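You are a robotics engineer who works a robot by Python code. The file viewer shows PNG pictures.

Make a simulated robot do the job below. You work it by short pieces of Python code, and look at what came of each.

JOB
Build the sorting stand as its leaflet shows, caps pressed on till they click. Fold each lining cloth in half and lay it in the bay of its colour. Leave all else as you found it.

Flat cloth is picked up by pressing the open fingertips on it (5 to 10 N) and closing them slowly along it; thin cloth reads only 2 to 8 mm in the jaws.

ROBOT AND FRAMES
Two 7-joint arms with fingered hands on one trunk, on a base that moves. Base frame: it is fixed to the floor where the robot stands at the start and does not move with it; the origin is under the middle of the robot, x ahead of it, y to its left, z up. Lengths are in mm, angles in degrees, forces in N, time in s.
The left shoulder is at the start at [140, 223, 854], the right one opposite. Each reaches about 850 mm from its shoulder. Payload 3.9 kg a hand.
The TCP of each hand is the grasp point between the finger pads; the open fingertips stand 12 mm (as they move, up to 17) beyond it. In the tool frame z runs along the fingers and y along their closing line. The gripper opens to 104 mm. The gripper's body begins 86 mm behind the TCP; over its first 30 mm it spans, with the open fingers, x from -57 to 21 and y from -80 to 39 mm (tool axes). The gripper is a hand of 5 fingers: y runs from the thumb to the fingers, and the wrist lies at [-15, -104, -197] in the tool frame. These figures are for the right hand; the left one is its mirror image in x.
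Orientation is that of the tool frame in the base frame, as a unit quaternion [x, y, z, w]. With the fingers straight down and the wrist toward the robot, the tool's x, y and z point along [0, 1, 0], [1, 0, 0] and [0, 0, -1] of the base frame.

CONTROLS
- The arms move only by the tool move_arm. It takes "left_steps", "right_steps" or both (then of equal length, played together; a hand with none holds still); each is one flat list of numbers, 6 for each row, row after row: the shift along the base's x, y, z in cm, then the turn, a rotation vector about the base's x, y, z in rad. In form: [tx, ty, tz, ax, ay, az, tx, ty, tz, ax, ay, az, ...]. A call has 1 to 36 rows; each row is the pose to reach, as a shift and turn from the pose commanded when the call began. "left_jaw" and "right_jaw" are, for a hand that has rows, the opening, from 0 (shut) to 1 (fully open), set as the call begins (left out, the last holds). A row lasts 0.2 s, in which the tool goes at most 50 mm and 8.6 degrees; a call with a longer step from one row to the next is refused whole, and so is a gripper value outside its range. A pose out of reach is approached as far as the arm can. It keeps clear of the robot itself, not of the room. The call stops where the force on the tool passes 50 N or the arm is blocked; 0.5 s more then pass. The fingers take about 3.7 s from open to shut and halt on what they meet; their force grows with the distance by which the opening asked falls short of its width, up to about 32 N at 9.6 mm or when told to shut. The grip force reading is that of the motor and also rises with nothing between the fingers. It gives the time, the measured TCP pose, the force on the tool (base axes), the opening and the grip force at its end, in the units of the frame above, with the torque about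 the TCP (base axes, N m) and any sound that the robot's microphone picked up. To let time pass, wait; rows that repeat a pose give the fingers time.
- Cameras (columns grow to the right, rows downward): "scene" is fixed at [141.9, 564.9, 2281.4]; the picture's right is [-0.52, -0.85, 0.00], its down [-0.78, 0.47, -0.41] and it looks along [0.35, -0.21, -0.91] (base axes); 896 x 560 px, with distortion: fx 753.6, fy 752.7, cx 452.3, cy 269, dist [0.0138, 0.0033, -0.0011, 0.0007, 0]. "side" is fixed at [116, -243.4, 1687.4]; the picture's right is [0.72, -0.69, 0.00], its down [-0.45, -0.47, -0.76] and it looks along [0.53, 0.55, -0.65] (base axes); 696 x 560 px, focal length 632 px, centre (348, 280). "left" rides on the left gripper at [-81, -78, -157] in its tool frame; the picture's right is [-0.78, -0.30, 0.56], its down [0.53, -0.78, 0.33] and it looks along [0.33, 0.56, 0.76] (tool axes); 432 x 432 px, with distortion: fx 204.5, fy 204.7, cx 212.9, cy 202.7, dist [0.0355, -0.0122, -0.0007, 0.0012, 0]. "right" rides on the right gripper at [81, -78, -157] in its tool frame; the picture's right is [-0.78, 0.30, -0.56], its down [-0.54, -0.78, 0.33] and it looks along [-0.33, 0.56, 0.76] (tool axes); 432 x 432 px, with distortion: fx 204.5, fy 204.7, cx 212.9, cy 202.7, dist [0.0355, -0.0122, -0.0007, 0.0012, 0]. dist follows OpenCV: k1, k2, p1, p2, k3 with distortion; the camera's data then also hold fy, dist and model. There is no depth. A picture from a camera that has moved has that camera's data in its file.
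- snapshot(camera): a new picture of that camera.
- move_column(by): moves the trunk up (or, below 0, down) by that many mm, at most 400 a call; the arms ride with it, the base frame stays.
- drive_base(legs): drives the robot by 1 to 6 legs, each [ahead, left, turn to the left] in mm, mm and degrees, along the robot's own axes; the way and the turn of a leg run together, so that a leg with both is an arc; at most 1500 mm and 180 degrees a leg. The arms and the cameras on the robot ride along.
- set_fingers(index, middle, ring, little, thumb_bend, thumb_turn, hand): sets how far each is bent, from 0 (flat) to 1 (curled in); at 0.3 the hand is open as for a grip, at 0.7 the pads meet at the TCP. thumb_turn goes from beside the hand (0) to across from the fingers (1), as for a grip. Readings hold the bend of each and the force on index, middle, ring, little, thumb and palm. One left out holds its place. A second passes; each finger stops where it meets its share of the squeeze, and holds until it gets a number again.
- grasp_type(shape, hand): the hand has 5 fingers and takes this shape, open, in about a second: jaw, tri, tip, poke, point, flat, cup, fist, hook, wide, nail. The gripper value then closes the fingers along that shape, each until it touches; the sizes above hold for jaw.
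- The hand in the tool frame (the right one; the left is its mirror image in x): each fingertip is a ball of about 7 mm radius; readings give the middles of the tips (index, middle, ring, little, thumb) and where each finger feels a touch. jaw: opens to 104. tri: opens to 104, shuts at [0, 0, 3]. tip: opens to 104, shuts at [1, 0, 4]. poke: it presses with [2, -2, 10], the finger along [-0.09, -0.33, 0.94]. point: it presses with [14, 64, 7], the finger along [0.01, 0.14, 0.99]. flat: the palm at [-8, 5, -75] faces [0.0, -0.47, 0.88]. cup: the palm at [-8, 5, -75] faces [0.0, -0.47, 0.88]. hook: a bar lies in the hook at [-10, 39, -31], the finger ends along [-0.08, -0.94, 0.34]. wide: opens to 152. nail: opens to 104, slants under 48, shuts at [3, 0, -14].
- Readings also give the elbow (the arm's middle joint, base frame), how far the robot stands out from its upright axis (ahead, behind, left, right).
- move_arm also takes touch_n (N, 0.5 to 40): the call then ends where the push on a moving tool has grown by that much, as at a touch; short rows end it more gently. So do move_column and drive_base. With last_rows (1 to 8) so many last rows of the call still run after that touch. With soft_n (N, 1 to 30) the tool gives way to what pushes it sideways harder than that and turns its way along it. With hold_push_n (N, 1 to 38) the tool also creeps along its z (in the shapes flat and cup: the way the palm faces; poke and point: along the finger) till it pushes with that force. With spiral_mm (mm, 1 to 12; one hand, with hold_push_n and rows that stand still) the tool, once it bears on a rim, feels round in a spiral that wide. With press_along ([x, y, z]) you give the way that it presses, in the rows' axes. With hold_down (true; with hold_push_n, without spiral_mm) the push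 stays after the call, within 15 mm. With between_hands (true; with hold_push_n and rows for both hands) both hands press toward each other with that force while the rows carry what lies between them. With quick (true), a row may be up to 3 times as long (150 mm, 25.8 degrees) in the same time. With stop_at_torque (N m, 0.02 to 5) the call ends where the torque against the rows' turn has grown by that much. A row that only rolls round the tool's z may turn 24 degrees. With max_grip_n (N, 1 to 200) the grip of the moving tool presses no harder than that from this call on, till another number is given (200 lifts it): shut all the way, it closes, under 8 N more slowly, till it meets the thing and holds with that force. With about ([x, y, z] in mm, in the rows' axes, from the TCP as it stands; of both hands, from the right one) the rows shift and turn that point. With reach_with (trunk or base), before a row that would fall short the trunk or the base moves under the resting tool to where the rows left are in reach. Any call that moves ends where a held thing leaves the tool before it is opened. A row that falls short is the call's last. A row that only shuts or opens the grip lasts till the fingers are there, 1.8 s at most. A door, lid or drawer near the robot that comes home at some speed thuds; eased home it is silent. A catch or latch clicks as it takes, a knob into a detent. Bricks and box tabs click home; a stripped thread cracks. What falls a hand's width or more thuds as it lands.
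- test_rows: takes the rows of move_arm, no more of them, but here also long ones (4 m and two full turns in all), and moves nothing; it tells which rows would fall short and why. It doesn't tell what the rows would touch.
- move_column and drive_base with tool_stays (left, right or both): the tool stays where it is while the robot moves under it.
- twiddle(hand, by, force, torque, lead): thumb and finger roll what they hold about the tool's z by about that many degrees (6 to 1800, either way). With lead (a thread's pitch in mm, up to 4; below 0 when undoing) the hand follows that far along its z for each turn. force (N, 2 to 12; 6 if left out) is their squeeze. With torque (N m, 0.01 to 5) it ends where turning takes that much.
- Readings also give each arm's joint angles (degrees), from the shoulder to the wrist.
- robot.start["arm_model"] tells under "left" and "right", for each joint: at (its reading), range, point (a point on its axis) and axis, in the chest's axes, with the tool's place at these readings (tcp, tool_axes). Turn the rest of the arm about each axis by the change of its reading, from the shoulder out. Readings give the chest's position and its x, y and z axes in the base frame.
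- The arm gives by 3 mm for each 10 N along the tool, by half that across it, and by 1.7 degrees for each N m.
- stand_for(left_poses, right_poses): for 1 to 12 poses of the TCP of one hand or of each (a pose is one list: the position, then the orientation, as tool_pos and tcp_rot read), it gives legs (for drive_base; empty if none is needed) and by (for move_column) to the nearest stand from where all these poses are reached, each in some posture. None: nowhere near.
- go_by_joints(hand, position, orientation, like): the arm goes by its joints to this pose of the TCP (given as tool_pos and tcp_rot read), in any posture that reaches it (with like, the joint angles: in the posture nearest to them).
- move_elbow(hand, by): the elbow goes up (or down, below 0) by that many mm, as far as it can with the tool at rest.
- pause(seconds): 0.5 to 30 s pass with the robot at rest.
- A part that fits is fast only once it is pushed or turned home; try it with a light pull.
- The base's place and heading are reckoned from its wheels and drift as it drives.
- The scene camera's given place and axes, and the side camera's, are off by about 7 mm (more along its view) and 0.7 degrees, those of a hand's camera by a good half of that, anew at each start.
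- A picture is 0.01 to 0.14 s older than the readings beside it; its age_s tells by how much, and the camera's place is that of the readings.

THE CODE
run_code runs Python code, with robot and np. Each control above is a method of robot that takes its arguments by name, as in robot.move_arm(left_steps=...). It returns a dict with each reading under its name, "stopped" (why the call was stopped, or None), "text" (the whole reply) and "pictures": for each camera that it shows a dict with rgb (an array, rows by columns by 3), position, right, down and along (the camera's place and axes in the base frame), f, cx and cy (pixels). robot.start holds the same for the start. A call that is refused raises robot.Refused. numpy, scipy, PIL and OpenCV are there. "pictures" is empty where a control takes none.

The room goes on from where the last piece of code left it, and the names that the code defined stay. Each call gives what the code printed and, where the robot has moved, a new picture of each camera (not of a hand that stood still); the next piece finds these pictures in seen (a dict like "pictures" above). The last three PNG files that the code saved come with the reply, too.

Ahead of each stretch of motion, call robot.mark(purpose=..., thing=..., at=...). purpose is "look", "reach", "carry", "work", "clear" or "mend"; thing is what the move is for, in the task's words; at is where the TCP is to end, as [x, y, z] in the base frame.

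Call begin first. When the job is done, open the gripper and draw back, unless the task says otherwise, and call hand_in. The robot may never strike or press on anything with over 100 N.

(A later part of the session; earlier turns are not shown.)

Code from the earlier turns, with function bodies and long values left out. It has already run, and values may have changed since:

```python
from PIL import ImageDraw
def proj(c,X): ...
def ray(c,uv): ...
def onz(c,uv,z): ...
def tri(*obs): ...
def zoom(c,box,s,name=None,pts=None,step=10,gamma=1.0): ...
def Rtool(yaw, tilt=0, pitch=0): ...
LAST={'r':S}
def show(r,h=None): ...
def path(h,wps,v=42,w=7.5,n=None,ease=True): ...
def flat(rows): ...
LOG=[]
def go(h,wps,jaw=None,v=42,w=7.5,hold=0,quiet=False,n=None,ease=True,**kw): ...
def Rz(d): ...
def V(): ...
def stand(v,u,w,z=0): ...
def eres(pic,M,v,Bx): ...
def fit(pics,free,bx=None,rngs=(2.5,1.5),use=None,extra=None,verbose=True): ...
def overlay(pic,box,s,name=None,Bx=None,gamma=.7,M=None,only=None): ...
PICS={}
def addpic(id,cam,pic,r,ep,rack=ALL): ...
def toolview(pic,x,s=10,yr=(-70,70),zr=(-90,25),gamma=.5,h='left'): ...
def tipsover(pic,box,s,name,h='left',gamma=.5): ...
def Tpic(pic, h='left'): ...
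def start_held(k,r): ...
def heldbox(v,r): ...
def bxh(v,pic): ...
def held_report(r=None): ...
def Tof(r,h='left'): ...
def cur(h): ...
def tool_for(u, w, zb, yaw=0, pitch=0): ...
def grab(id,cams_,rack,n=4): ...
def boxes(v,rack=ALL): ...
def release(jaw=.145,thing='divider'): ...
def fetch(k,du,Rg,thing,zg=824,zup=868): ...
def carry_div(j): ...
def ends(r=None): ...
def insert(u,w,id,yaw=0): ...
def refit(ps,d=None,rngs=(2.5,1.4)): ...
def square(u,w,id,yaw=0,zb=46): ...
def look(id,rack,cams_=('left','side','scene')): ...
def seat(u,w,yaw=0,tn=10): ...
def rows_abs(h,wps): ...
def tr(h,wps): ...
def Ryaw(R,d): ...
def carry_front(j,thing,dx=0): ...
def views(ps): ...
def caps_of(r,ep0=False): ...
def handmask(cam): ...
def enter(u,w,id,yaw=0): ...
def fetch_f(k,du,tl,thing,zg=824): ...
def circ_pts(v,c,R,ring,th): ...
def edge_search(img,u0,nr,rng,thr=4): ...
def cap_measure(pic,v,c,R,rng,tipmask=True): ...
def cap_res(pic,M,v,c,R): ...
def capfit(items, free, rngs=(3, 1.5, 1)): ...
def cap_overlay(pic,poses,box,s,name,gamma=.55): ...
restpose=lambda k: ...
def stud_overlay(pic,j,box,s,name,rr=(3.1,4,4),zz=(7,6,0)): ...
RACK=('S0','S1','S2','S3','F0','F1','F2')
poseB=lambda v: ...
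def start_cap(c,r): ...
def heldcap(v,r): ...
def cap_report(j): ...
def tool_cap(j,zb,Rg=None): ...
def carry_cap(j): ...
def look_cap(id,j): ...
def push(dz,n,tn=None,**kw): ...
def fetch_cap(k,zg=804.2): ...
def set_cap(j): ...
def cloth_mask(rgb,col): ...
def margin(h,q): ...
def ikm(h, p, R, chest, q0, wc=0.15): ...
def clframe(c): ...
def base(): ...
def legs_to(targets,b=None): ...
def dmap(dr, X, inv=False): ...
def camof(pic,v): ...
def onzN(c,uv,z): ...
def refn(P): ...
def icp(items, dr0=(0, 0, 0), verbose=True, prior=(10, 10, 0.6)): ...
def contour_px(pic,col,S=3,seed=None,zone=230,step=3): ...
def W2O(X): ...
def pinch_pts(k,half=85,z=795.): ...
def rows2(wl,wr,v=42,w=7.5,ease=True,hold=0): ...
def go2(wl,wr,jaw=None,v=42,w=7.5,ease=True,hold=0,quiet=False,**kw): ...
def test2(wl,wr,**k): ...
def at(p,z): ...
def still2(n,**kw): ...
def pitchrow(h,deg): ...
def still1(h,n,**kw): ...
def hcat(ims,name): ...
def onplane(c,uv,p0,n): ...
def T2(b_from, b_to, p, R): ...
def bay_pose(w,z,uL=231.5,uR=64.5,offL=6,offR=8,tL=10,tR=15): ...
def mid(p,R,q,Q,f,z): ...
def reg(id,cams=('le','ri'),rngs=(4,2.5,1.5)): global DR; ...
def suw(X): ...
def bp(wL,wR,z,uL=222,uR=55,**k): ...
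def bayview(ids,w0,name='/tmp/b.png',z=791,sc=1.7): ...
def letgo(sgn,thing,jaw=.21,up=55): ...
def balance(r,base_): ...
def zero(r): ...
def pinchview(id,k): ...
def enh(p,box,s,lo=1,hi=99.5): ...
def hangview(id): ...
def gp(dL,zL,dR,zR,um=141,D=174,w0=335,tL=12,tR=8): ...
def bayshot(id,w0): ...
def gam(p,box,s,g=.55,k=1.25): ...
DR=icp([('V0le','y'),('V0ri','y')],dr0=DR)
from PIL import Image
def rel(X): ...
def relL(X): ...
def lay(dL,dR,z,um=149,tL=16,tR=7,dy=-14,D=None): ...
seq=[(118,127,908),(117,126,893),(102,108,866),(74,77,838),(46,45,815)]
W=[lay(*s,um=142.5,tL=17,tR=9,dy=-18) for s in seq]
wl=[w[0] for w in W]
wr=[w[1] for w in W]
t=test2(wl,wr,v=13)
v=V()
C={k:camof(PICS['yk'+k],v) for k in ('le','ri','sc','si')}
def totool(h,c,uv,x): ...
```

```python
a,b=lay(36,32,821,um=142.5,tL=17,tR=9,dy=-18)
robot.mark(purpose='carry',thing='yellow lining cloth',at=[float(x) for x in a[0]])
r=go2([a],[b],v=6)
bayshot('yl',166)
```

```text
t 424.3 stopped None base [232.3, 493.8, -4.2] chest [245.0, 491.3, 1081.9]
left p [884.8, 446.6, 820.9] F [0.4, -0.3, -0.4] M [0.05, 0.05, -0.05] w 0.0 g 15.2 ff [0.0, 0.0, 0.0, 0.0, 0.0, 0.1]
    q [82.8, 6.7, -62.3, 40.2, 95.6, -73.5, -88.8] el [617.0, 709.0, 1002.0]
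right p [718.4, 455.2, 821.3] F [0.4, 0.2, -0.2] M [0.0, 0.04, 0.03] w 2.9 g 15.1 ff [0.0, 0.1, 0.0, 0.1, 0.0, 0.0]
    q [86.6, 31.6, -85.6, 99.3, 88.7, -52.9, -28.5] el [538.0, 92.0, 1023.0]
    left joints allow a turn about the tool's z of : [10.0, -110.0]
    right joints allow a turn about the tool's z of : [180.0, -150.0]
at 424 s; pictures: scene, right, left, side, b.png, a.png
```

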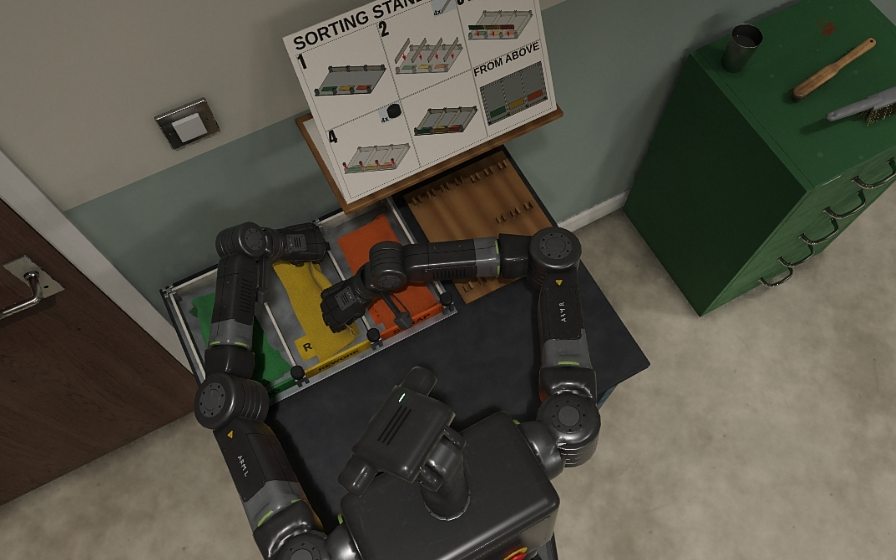

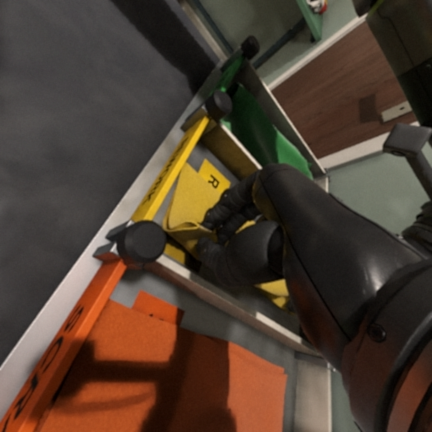

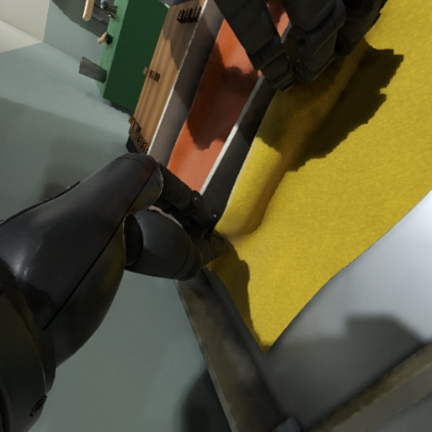

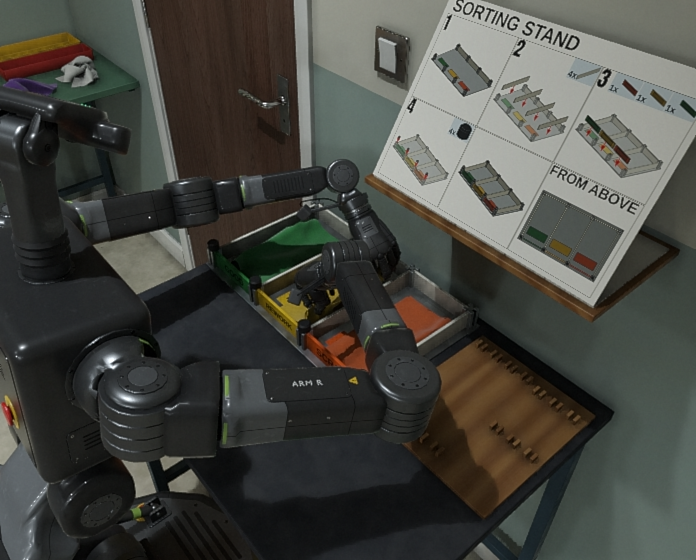

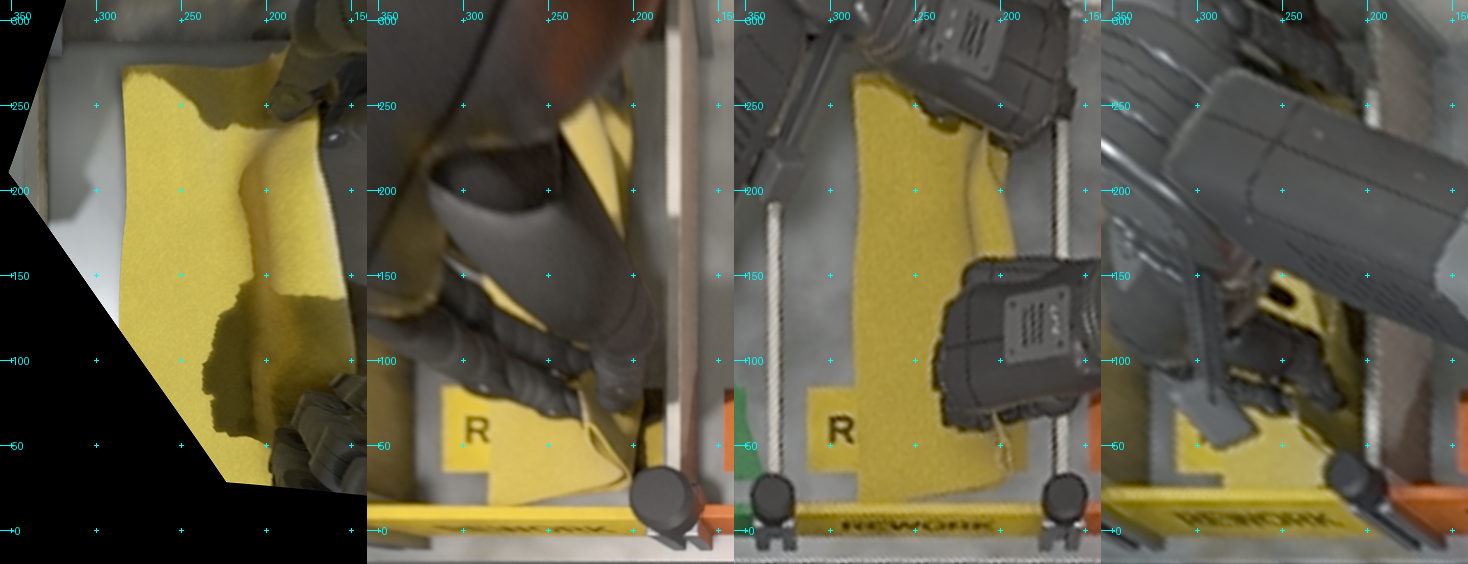

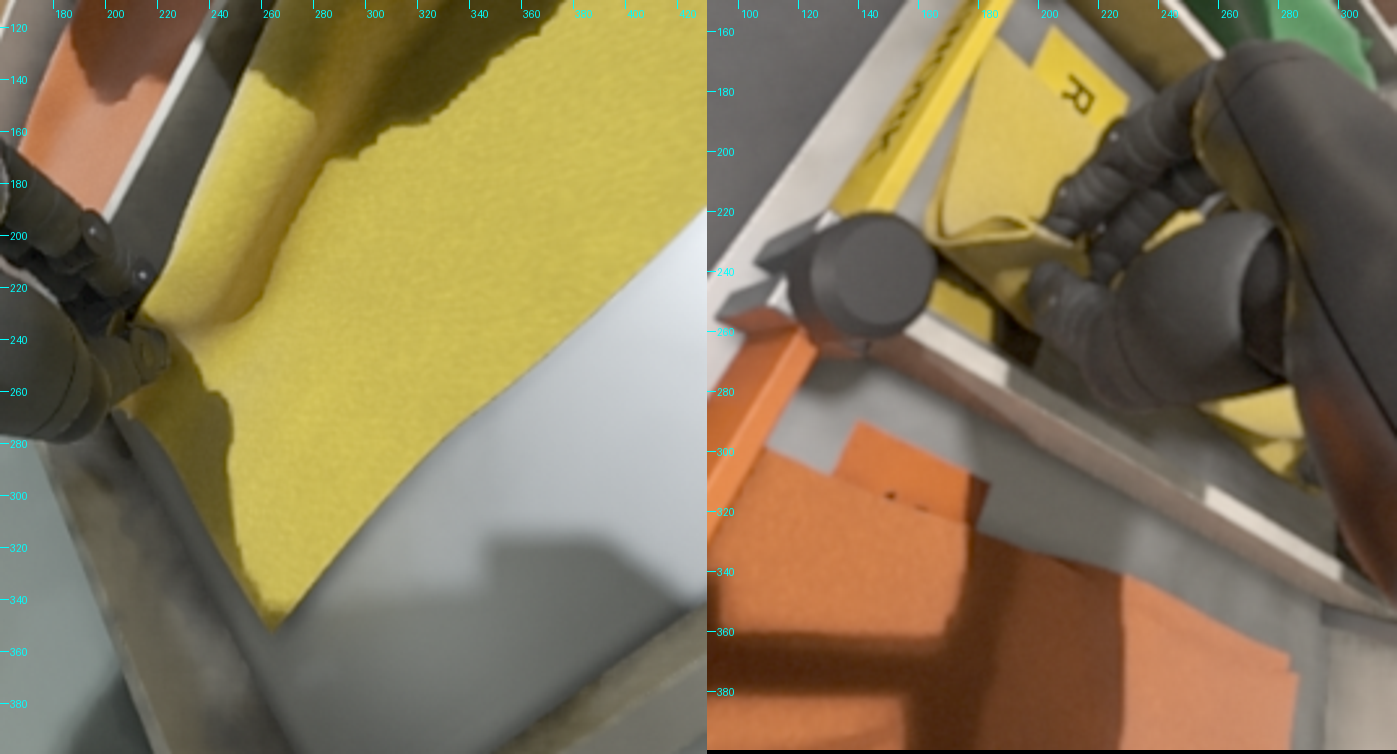

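```python
ya=V()['st'][2]-DR[2]; e=Rz(ya)@[0,1,0]
ws=np.array([0,.5,1,1.5,2,2,2,2,2]); zs=np.array([0,0,1,3,8,17,30,44,54])
A=np.zeros((len(ws),6)); A[:,:3]=(ws[:,None]*e+zs[:,None]*[0,0,1])/10
robot.mark(purpose='clear',thing='yellow lining cloth',at=[float(x) for x in cur('left')[0]+A[-1,:3]*10])
r=robot.move_arm(left_steps=flat(A),right_steps=flat(A),left_jaw=.21,right_jaw=.21); LOG.append(r); show(r)
bayshot('ym',166)
```

```text
t 427.5 stopped None base [232.3, 493.8, -4.2] chest [245.2, 491.2, 1081.9]
left p [884.7, 447.7, 875.2] F [0.0, -0.5, -0.1] M [0.07, -0.01, -0.03] w 24.3 g 0.0 ff [0.0, 0.1, 0.1, 0.0, 0.0, 0.0]
    q [87.9, 8.0, -63.5, 42.4, 98.3, -76.5, -84.9] el [622.0, 716.0, 1031.0]
right p [718.4, 456.7, 875.3] F [0.3, -0.1, -0.4] M [0.06, 0.03, 0.03] w 20.3 g 0.0 ff [0.0, 0.0, 0.0, 0.0, 0.0, 0.0]
    q [91.3, 31.4, -82.2, 100.2, 92.6, -58.1, -26.6] el [542.0, 92.0, 1048.0]
    left joints allow a turn about the tool's z of : [10.0, -110.0]
    right joints allow a turn about the tool's z of : [180.0, -150.0]
at 428 s; pictures: scene, right, left, side, b.png, a.png
```

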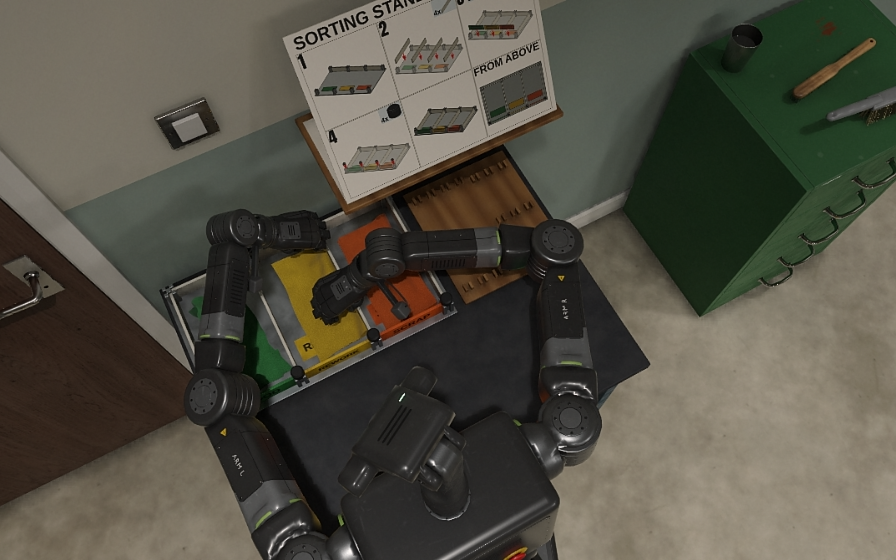

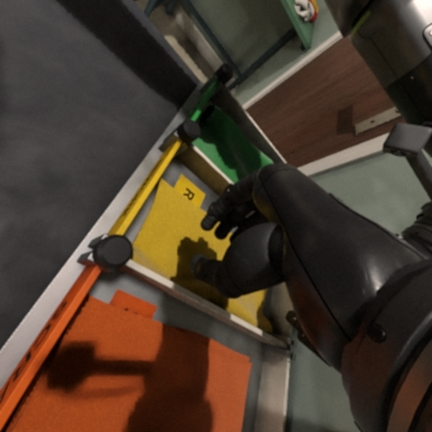

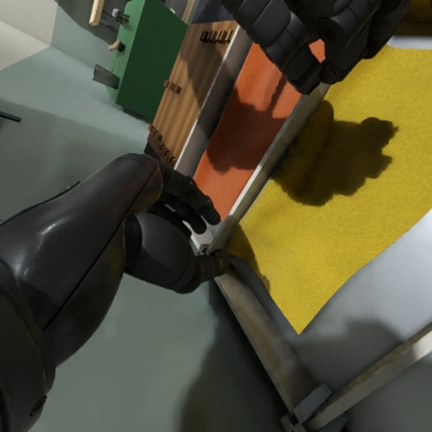

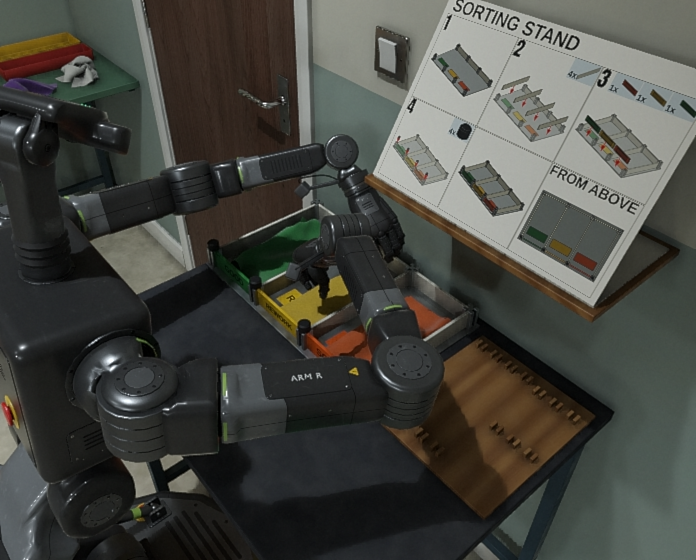

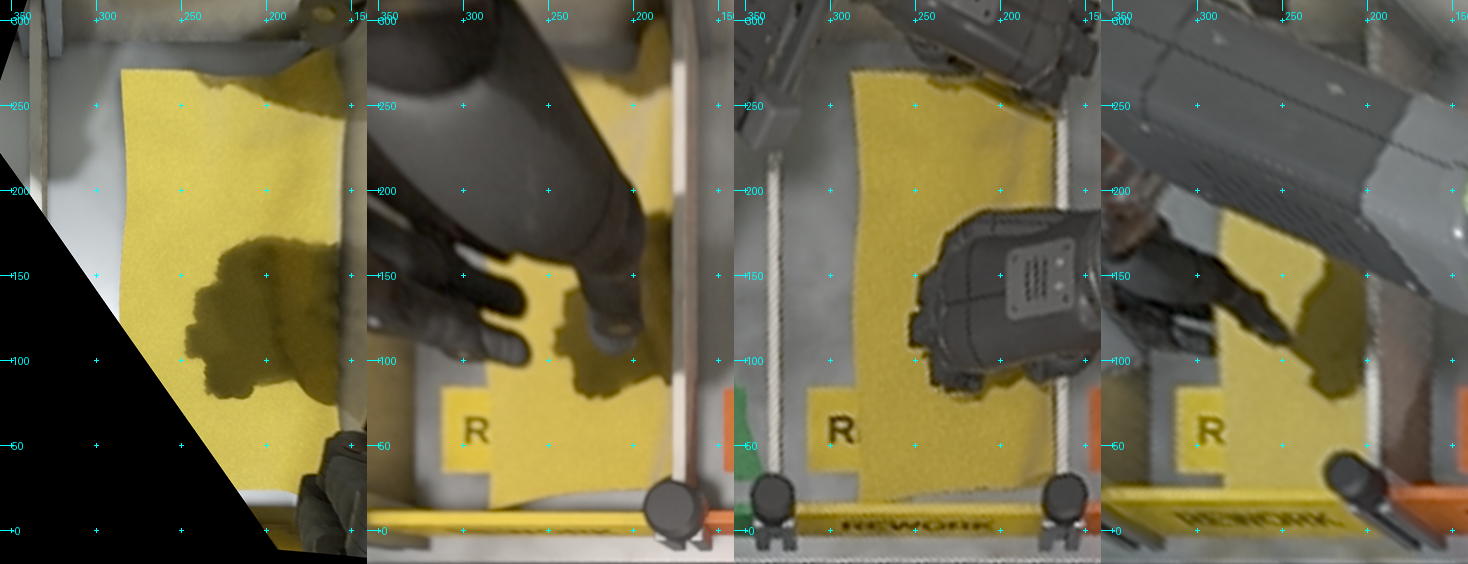

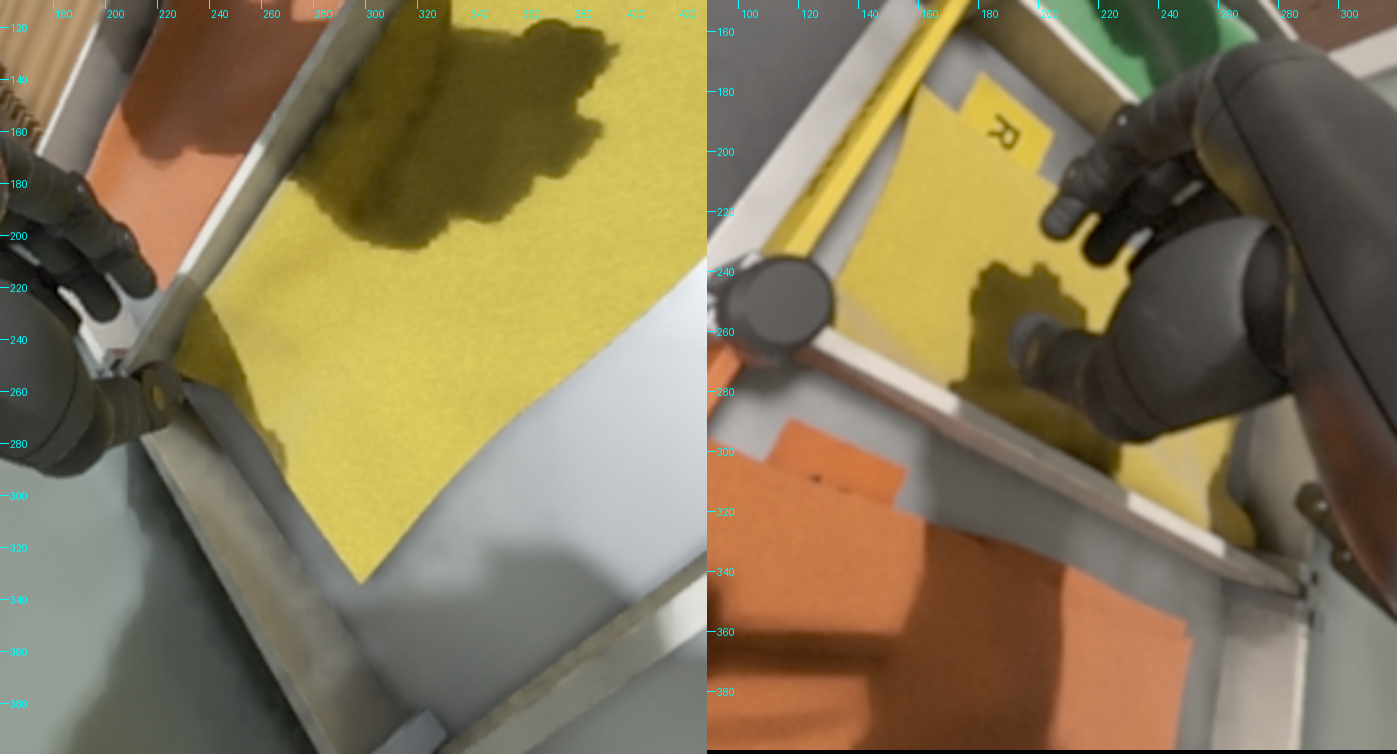

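```python
print(list(PICS.keys())[-70:])
bayview(['yhle','yhsc','yhsi'],332,'/tmp/a.png',sc=2.6)
hcat([zoom(PICS['yhle']['pic'],(100,260,290,430),4.6,None,step=20,gamma=.6),zoom(PICS['yhsi']['pic'],(215,195,365,305),5.5,None,step=10,gamma=.6)],'/tmp/b.png')
hcat([zoom(PICS['yhsc']['pic'],(165,265,315,415),5.5,None,step=10,gamma=.6),zoom(PICS['yksi']['pic'],(215,195,365,305),5.5,None,step=10,gamma=.6)],'/tmp/c.png')
```

```text
['W2sc', 'W2si', 'W3le', 'W3ri', 'W3sc', 'W3si', 'W4le', 'W4ri', 'W4sc', 'W4si', 'W5le', 'W5ri', 'W5sc', 'W5si', 'W6le', 'W6ri', 'W6sc', 'W6si', 'V0le', 'V0ri', 'V0sc', 'V0si', 'V1le', 'V1ri', 'V1sc', 'V1si', 'V2le', 'V2ri', 'V2sc', 'V2si', 'V3le', 'V3ri', 'V3sc', 'V3si', 'V4le', 'V4ri', 'V4sc', 'V4si', 'V5le', 'V5ri', 'V5sc', 'V5si', 'V6le', 'V6ri', 'V6sc', 'V6si', 'yhle', 'yhri', 'yhsc', 'yhsi', 'yile', 'yiri', 'yisc', 'yisi', 'yjle', 'yjri', 'yjsc', 'yjsi', 'ykle', 'ykri', 'yksc', 'yksi', 'ylle', 'ylri', 'ylsc', 'ylsi', 'ymle', 'ymri', 'ymsc', 'ymsi']
at 428 s; pictures: a.png, b.png, c.png
```

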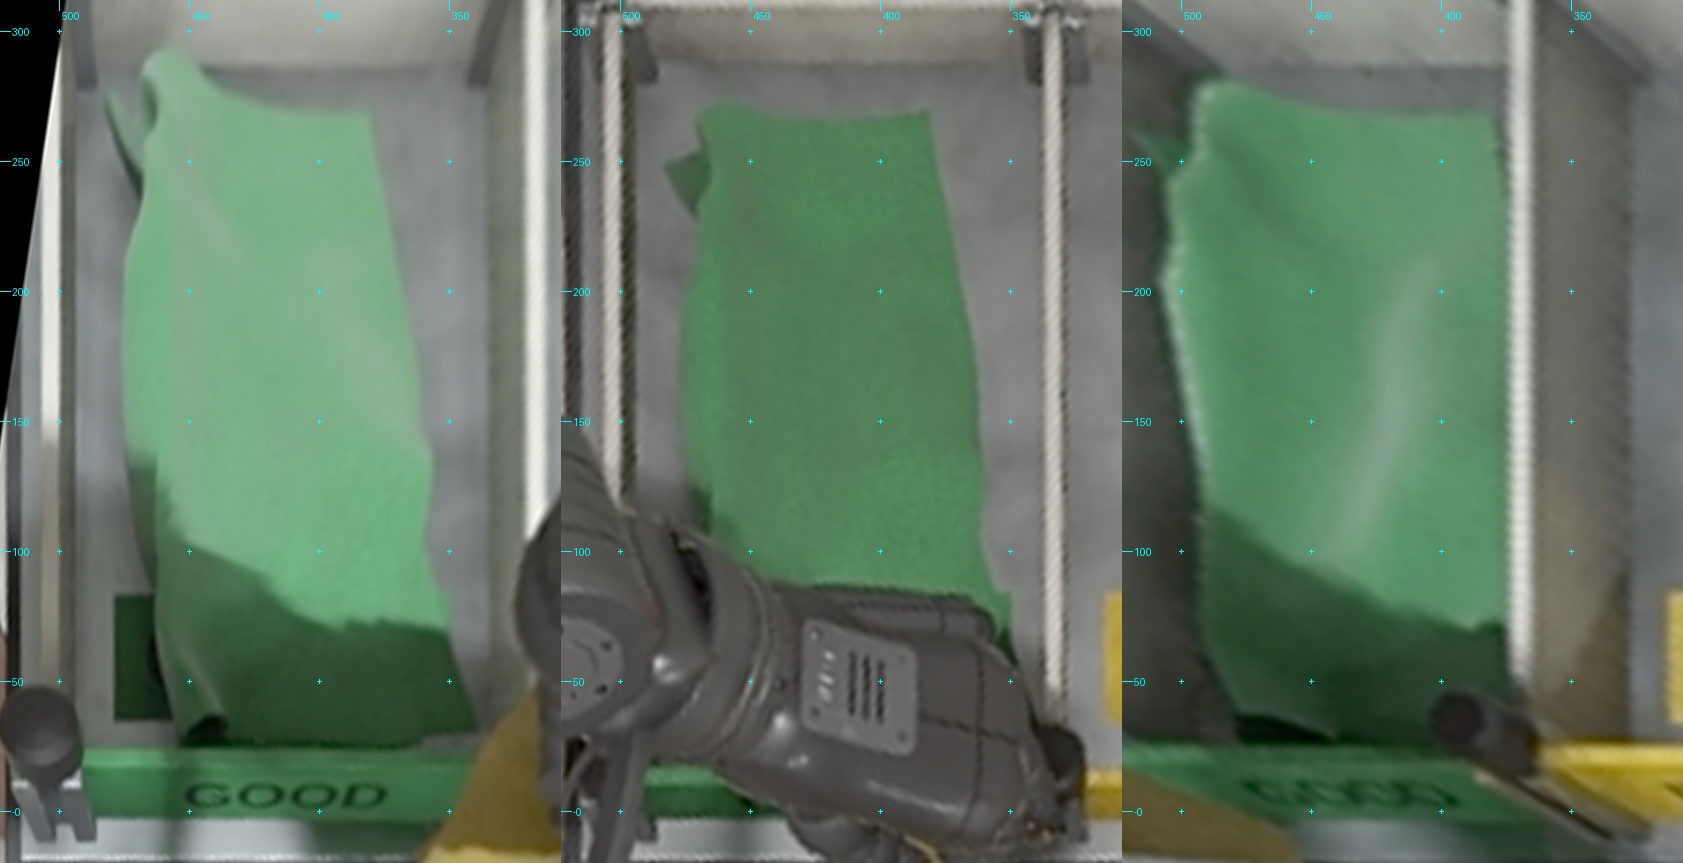

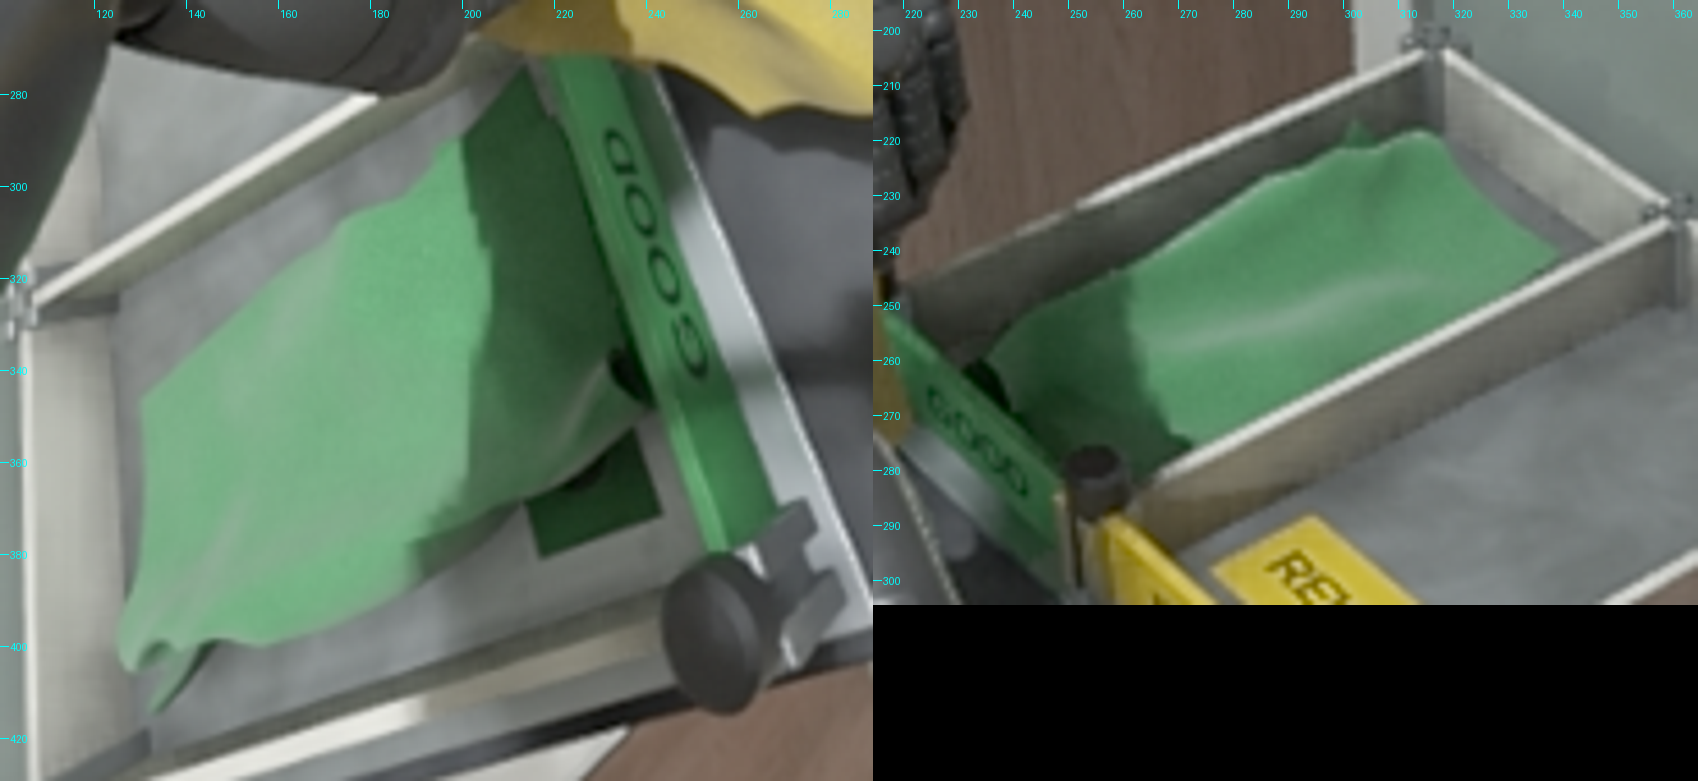

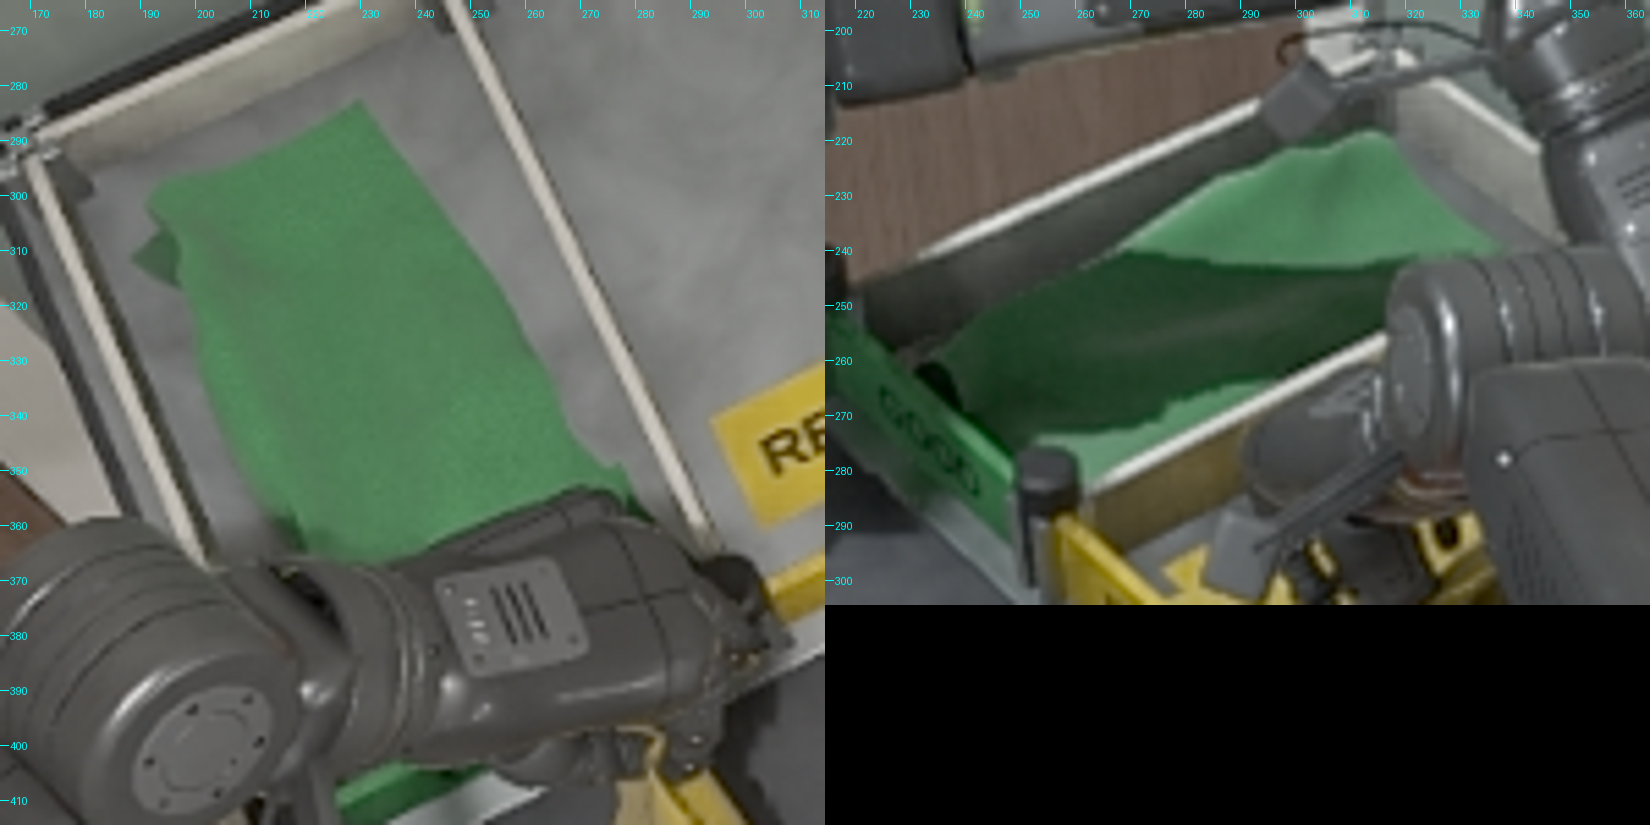

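```python
ks=list(PICS.keys()); ids=[]
for k in ks:
    if k[:-2] not in ids: ids.append(k[:-2])
print(ids[-45:])
print(PICS['yhle'].keys())
```

```text
['Z5', 'Z6', 'Z7', 'Z8', 'Z9', 'Y0', 'Y1', 'Y2', 'Y3', 'Y4', 'Y5', 'Y6', 'Y7', 'Y8', 'Y9', 'X0', 'X1', 'X2', 'X3', 'X4', 'X5', 'X6', 'X7', 'X8', 'X9', 'W0', 'W1', 'W2', 'W3', 'W4', 'W5', 'W6', 'V0', 'V1', 'V2', 'V3', 'V4', 'V5', 'V6', 'yh', 'yi', 'yj', 'yk', 'yl', 'ym']
dict_keys(['id', 'cam', 'pic', 'ep', 'caps', 'rack', 'r', 'dr'])
at 428 s; pictures: none, as the robot has not moved
```

```python
def sheet(ids,c,name,s=.75,box=None):
    ims=[]
    for i in ids:
        if i+c in PICS:
            im=Image.fromarray((255*(np.asarray(PICS[i+c]['pic']['rgb'])/255.)**.6).astype(np.uint8))
            if box: im=im.crop(box)
            im=im.resize((int(im.width*s),int(im.height*s)),Image.BICUBIC); ImageDraw.Draw(im).text((4,4),i+' t=%.0f'%PICS[i+c]['r']['time'],fill=(255,0,255)); ims.append(im)
    w,h=ims[0].size; n=min(len(ims),5); m=-(-len(ims)//n); o=Image.new('RGB',(w*n,h*m))
    for k,im in enumerate(ims): o.paste(im,((k%n)*w,(k//n)*h))
    o.save(name)
sheet(ids[-27:-12],'le','/tmp/a.png',s=1.15,box=(130,120,432,432))
```

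```text
at 428 s; pictures: a.png
```

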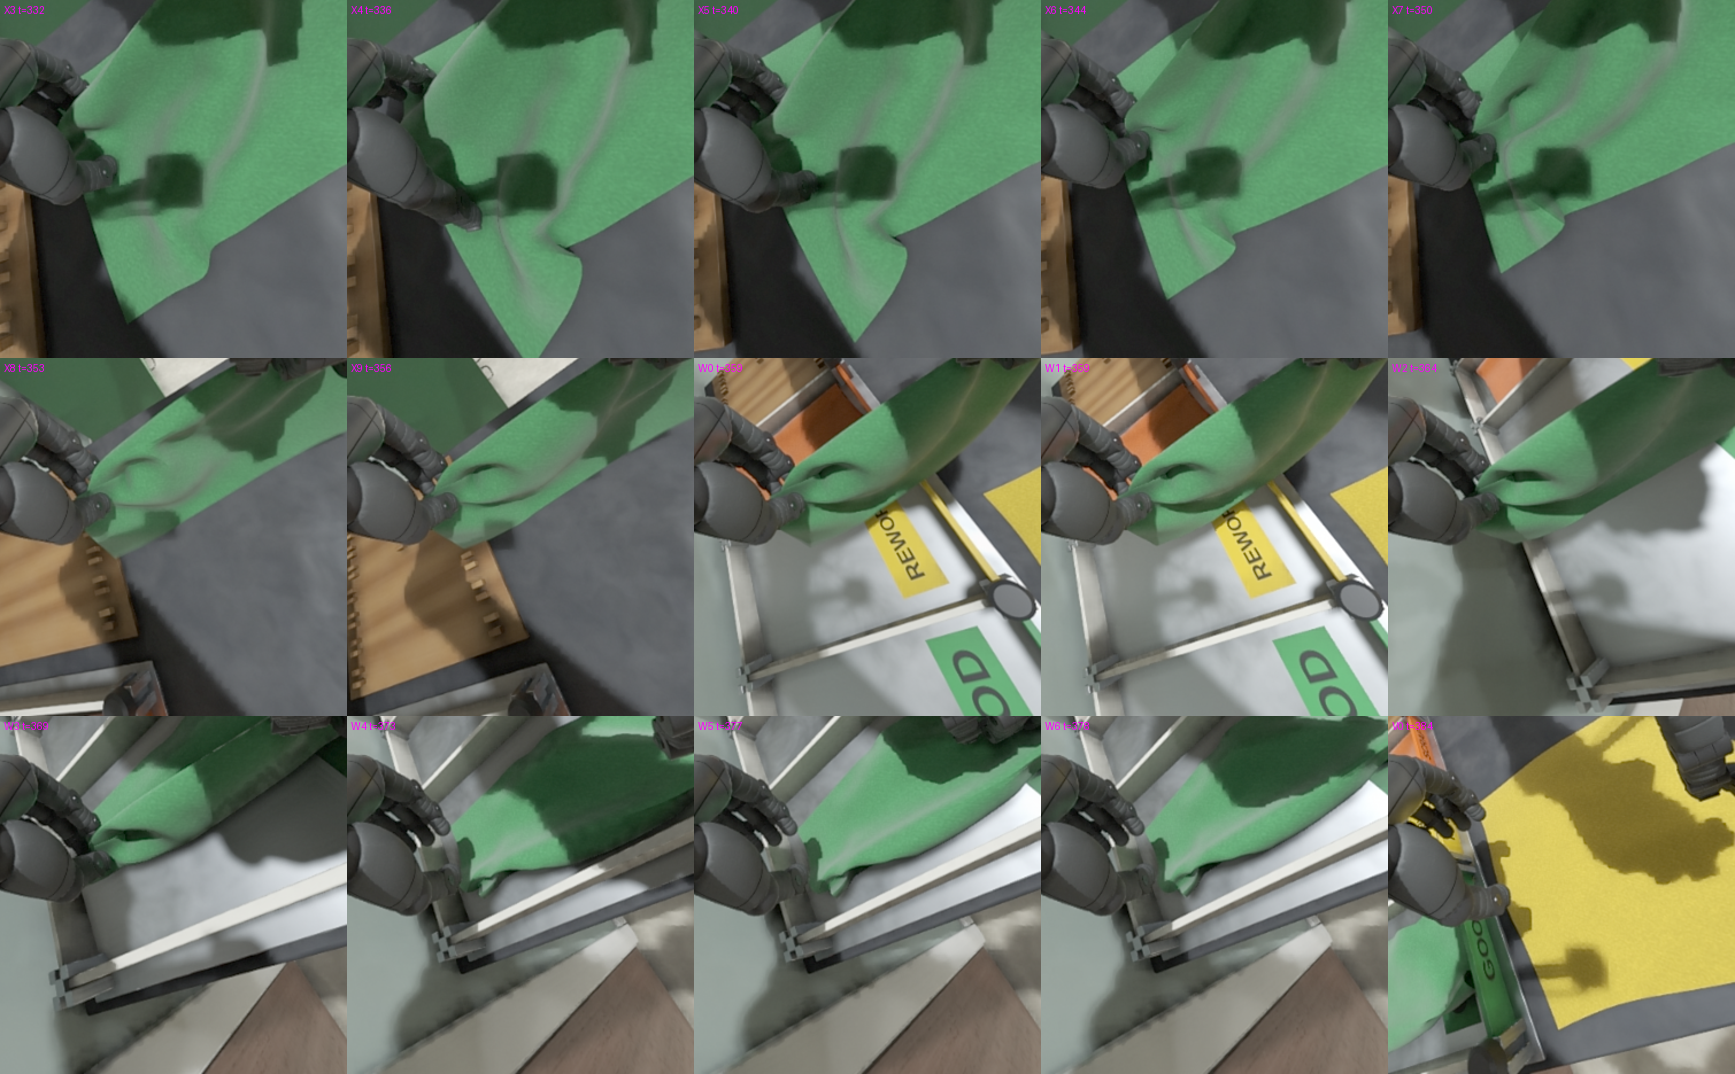

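```python
v=V()
def around(id,c,X,r,s):
    u=np.round(proj(camof(PICS[id+c],v),X)).astype(int).ravel(); return zoom(PICS[id+c]['pic'],(u[0]-r,u[1]-r,u[0]+r,u[1]+r),s,None,step=10,gamma=.6)
for id,nm in (('W1','/tmp/a.png'),('W2','/tmp/b.png'),('W3','/tmp/c.png')):
    r=PICS[id+'le']['r']; pL=np.array(r['left_tool_pos']); pR=np.array(r['right_tool_pos']); print(id,suw(pL).round(0),suw(pR).round(0))
    m=(pL+pR)/2-[0,0,50 if id!='W3' else 10]
    hcat([zoom(PICS[id+'le']['pic'],(180,130,400,310),2.9,None,step=20,gamma=.6),around(id,'sc',m,60,4.4),around(id,'si',m,75,3.6)],nm)
```

```text
W1 [ 88. 220. 958.] [-89. 221. 972.]
W2 [228. 345. 950.] [ 57. 370. 965.]
W3 [226. 424. 825.] [ 55. 448. 838.]
at 428 s; pictures: a.png, b.png, c.png
```

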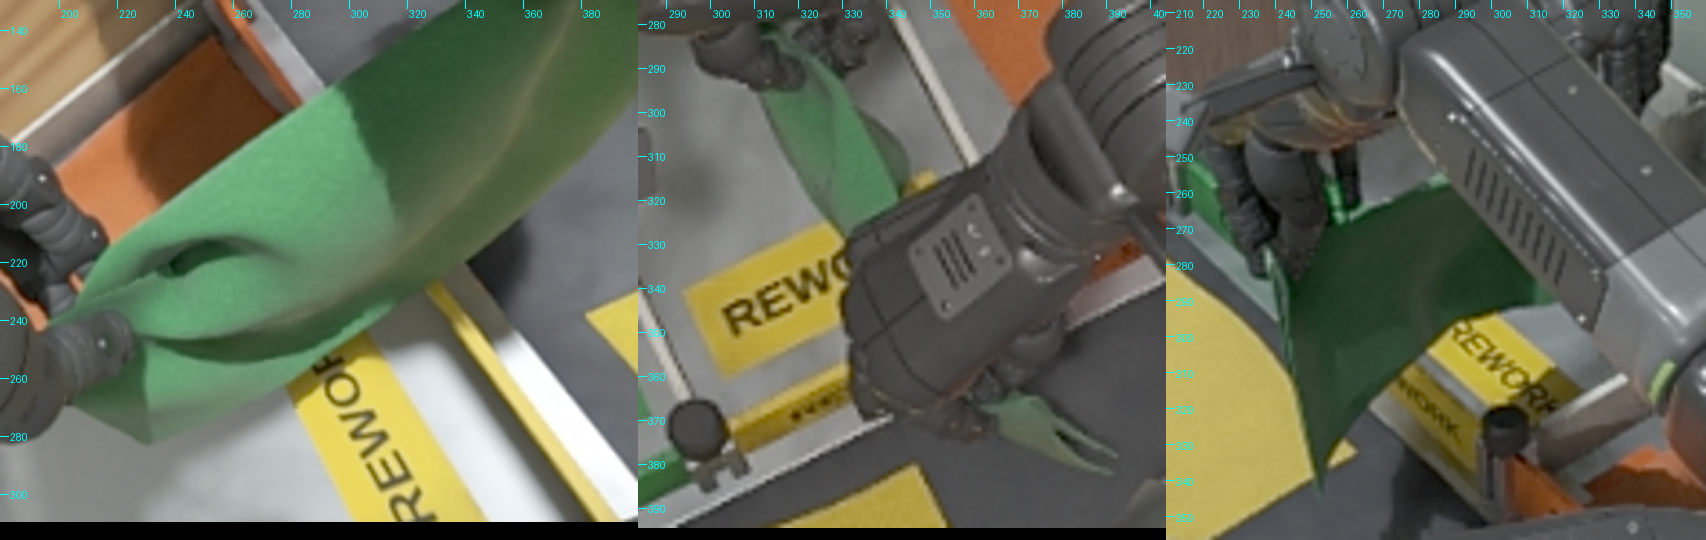

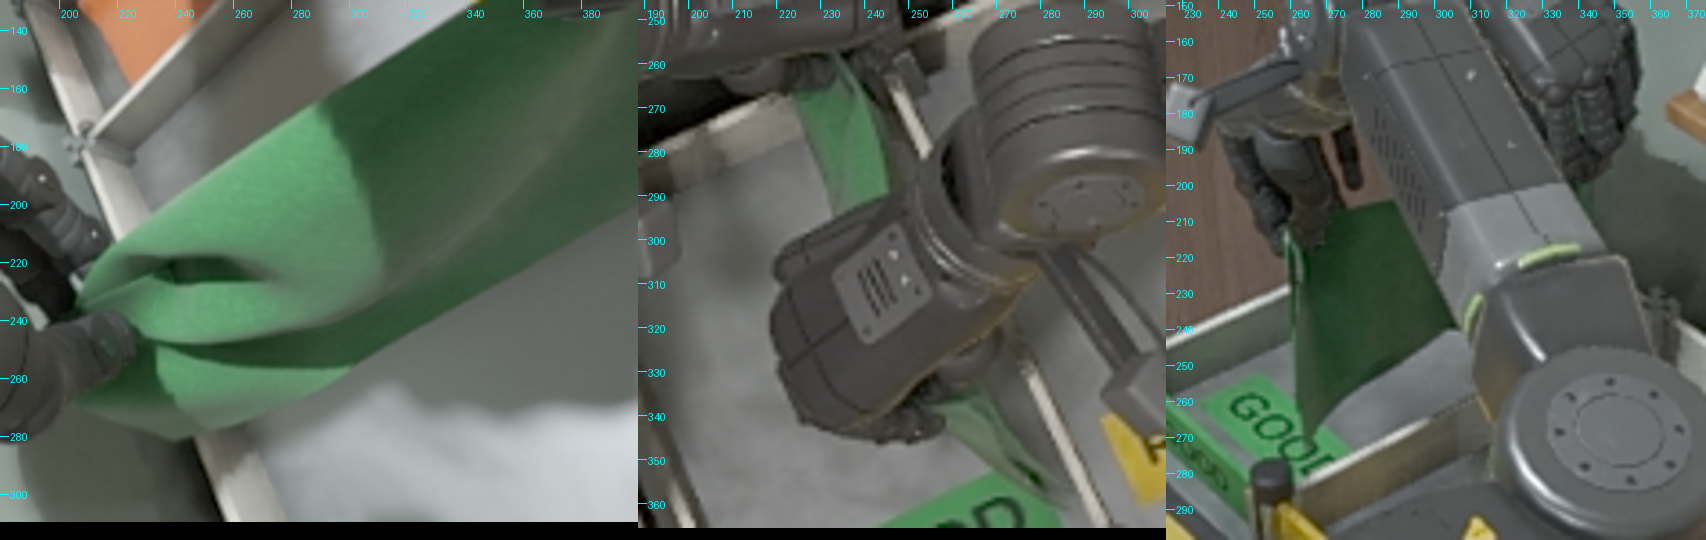

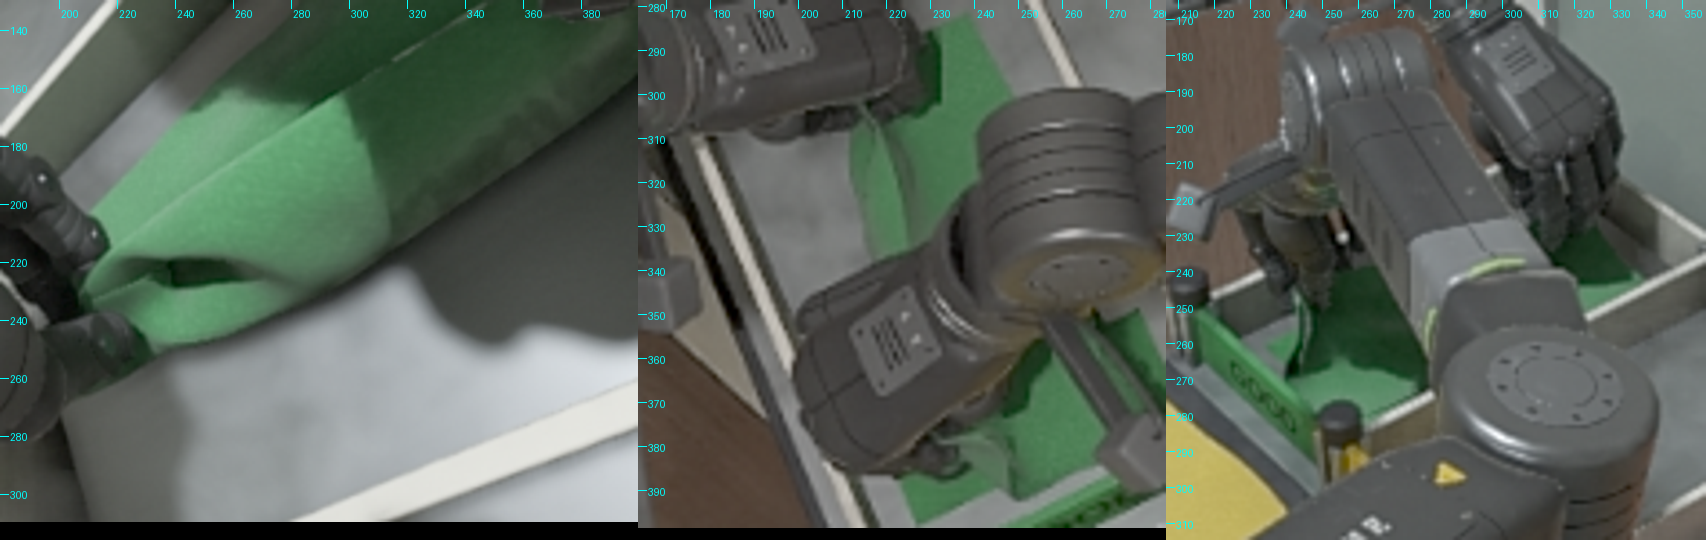

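```python
ya=V()['st'][2]-DR[2]; v=V()
def SP(u,w,z): return W2O(at(stand(V(),u,w),z))
q=SP(212,425,882); Q=Rtool(ya-90,12)
pL,RL=cur('left')
wp=[mid(pL,RL,q,Q,.4,888),(q,Q)]
rows=path('left',wp); t=robot.test_rows(left_steps=flat(rows)); print(t['text'][:300])
assert 'every row' in t['text']
robot.mark(purpose='reach',thing='green lining cloth',at=[float(x) for x in q])
r=go('left',wp,v=38)
grab('g0',['left','right','scene','side'],RACK); print(reg('g0'))
bayview(['g0le','g0sc','g0si'],332,'/tmp/b.png',sc=2.6)
zoom(PICS['g0le']['pic'],(170,100,432,400),4,'/tmp/a.png',step=20,gamma=.6)
```

```text
every row is in reach
left fingertips at the last pose, as now bent (base frame): [[880.0, 650.0, 877.0], [897.0, 649.0, 880.0], [912.0, 647.0, 887.0], [925.0, 645.0, 903.0], [889.0, 687.0, 879.0]]
t 429.7 stopped None base [232.3, 493.8, -4.2] chest [244.9, 492.3, 1082.0]
left p [886.8, 668.5, 882.1] F [0.2, -0.4, 0.2] M [0.07, 0.01, -0.03] w 24.3 g 0.1 ff [0.0, 0.0, 0.0, 0.0, 0.0, 0.0]
    q [83.8, 34.6, -58.5, 57.2, 99.5, -81.6, -76.2] el [583.0, 863.0, 1021.0]
    left joints allow a turn about the tool's z of : [40.0, -230.0]
g0le 452 med|e| 0.24; g0ri 541 med|e| 0.32; 
dr_g0 [-0.62  2.4   0.32] +- [0.36 0.35 0.05]
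n_g0le [ 0.13 -0.31  0.18 -0.03 -0.06 -0.01] +- [0.27 0.32 0.26 0.05 0.04 0.05]
n_g0ri [ 0.   -0.05  0.47 -0.04  0.01  0.  ] +- [0.32 0.32 0.28 0.05 0.05 0.05]
[-0.62  2.4   0.32]
at 430 s; pictures: scene, left, side, b.png, a.png
```

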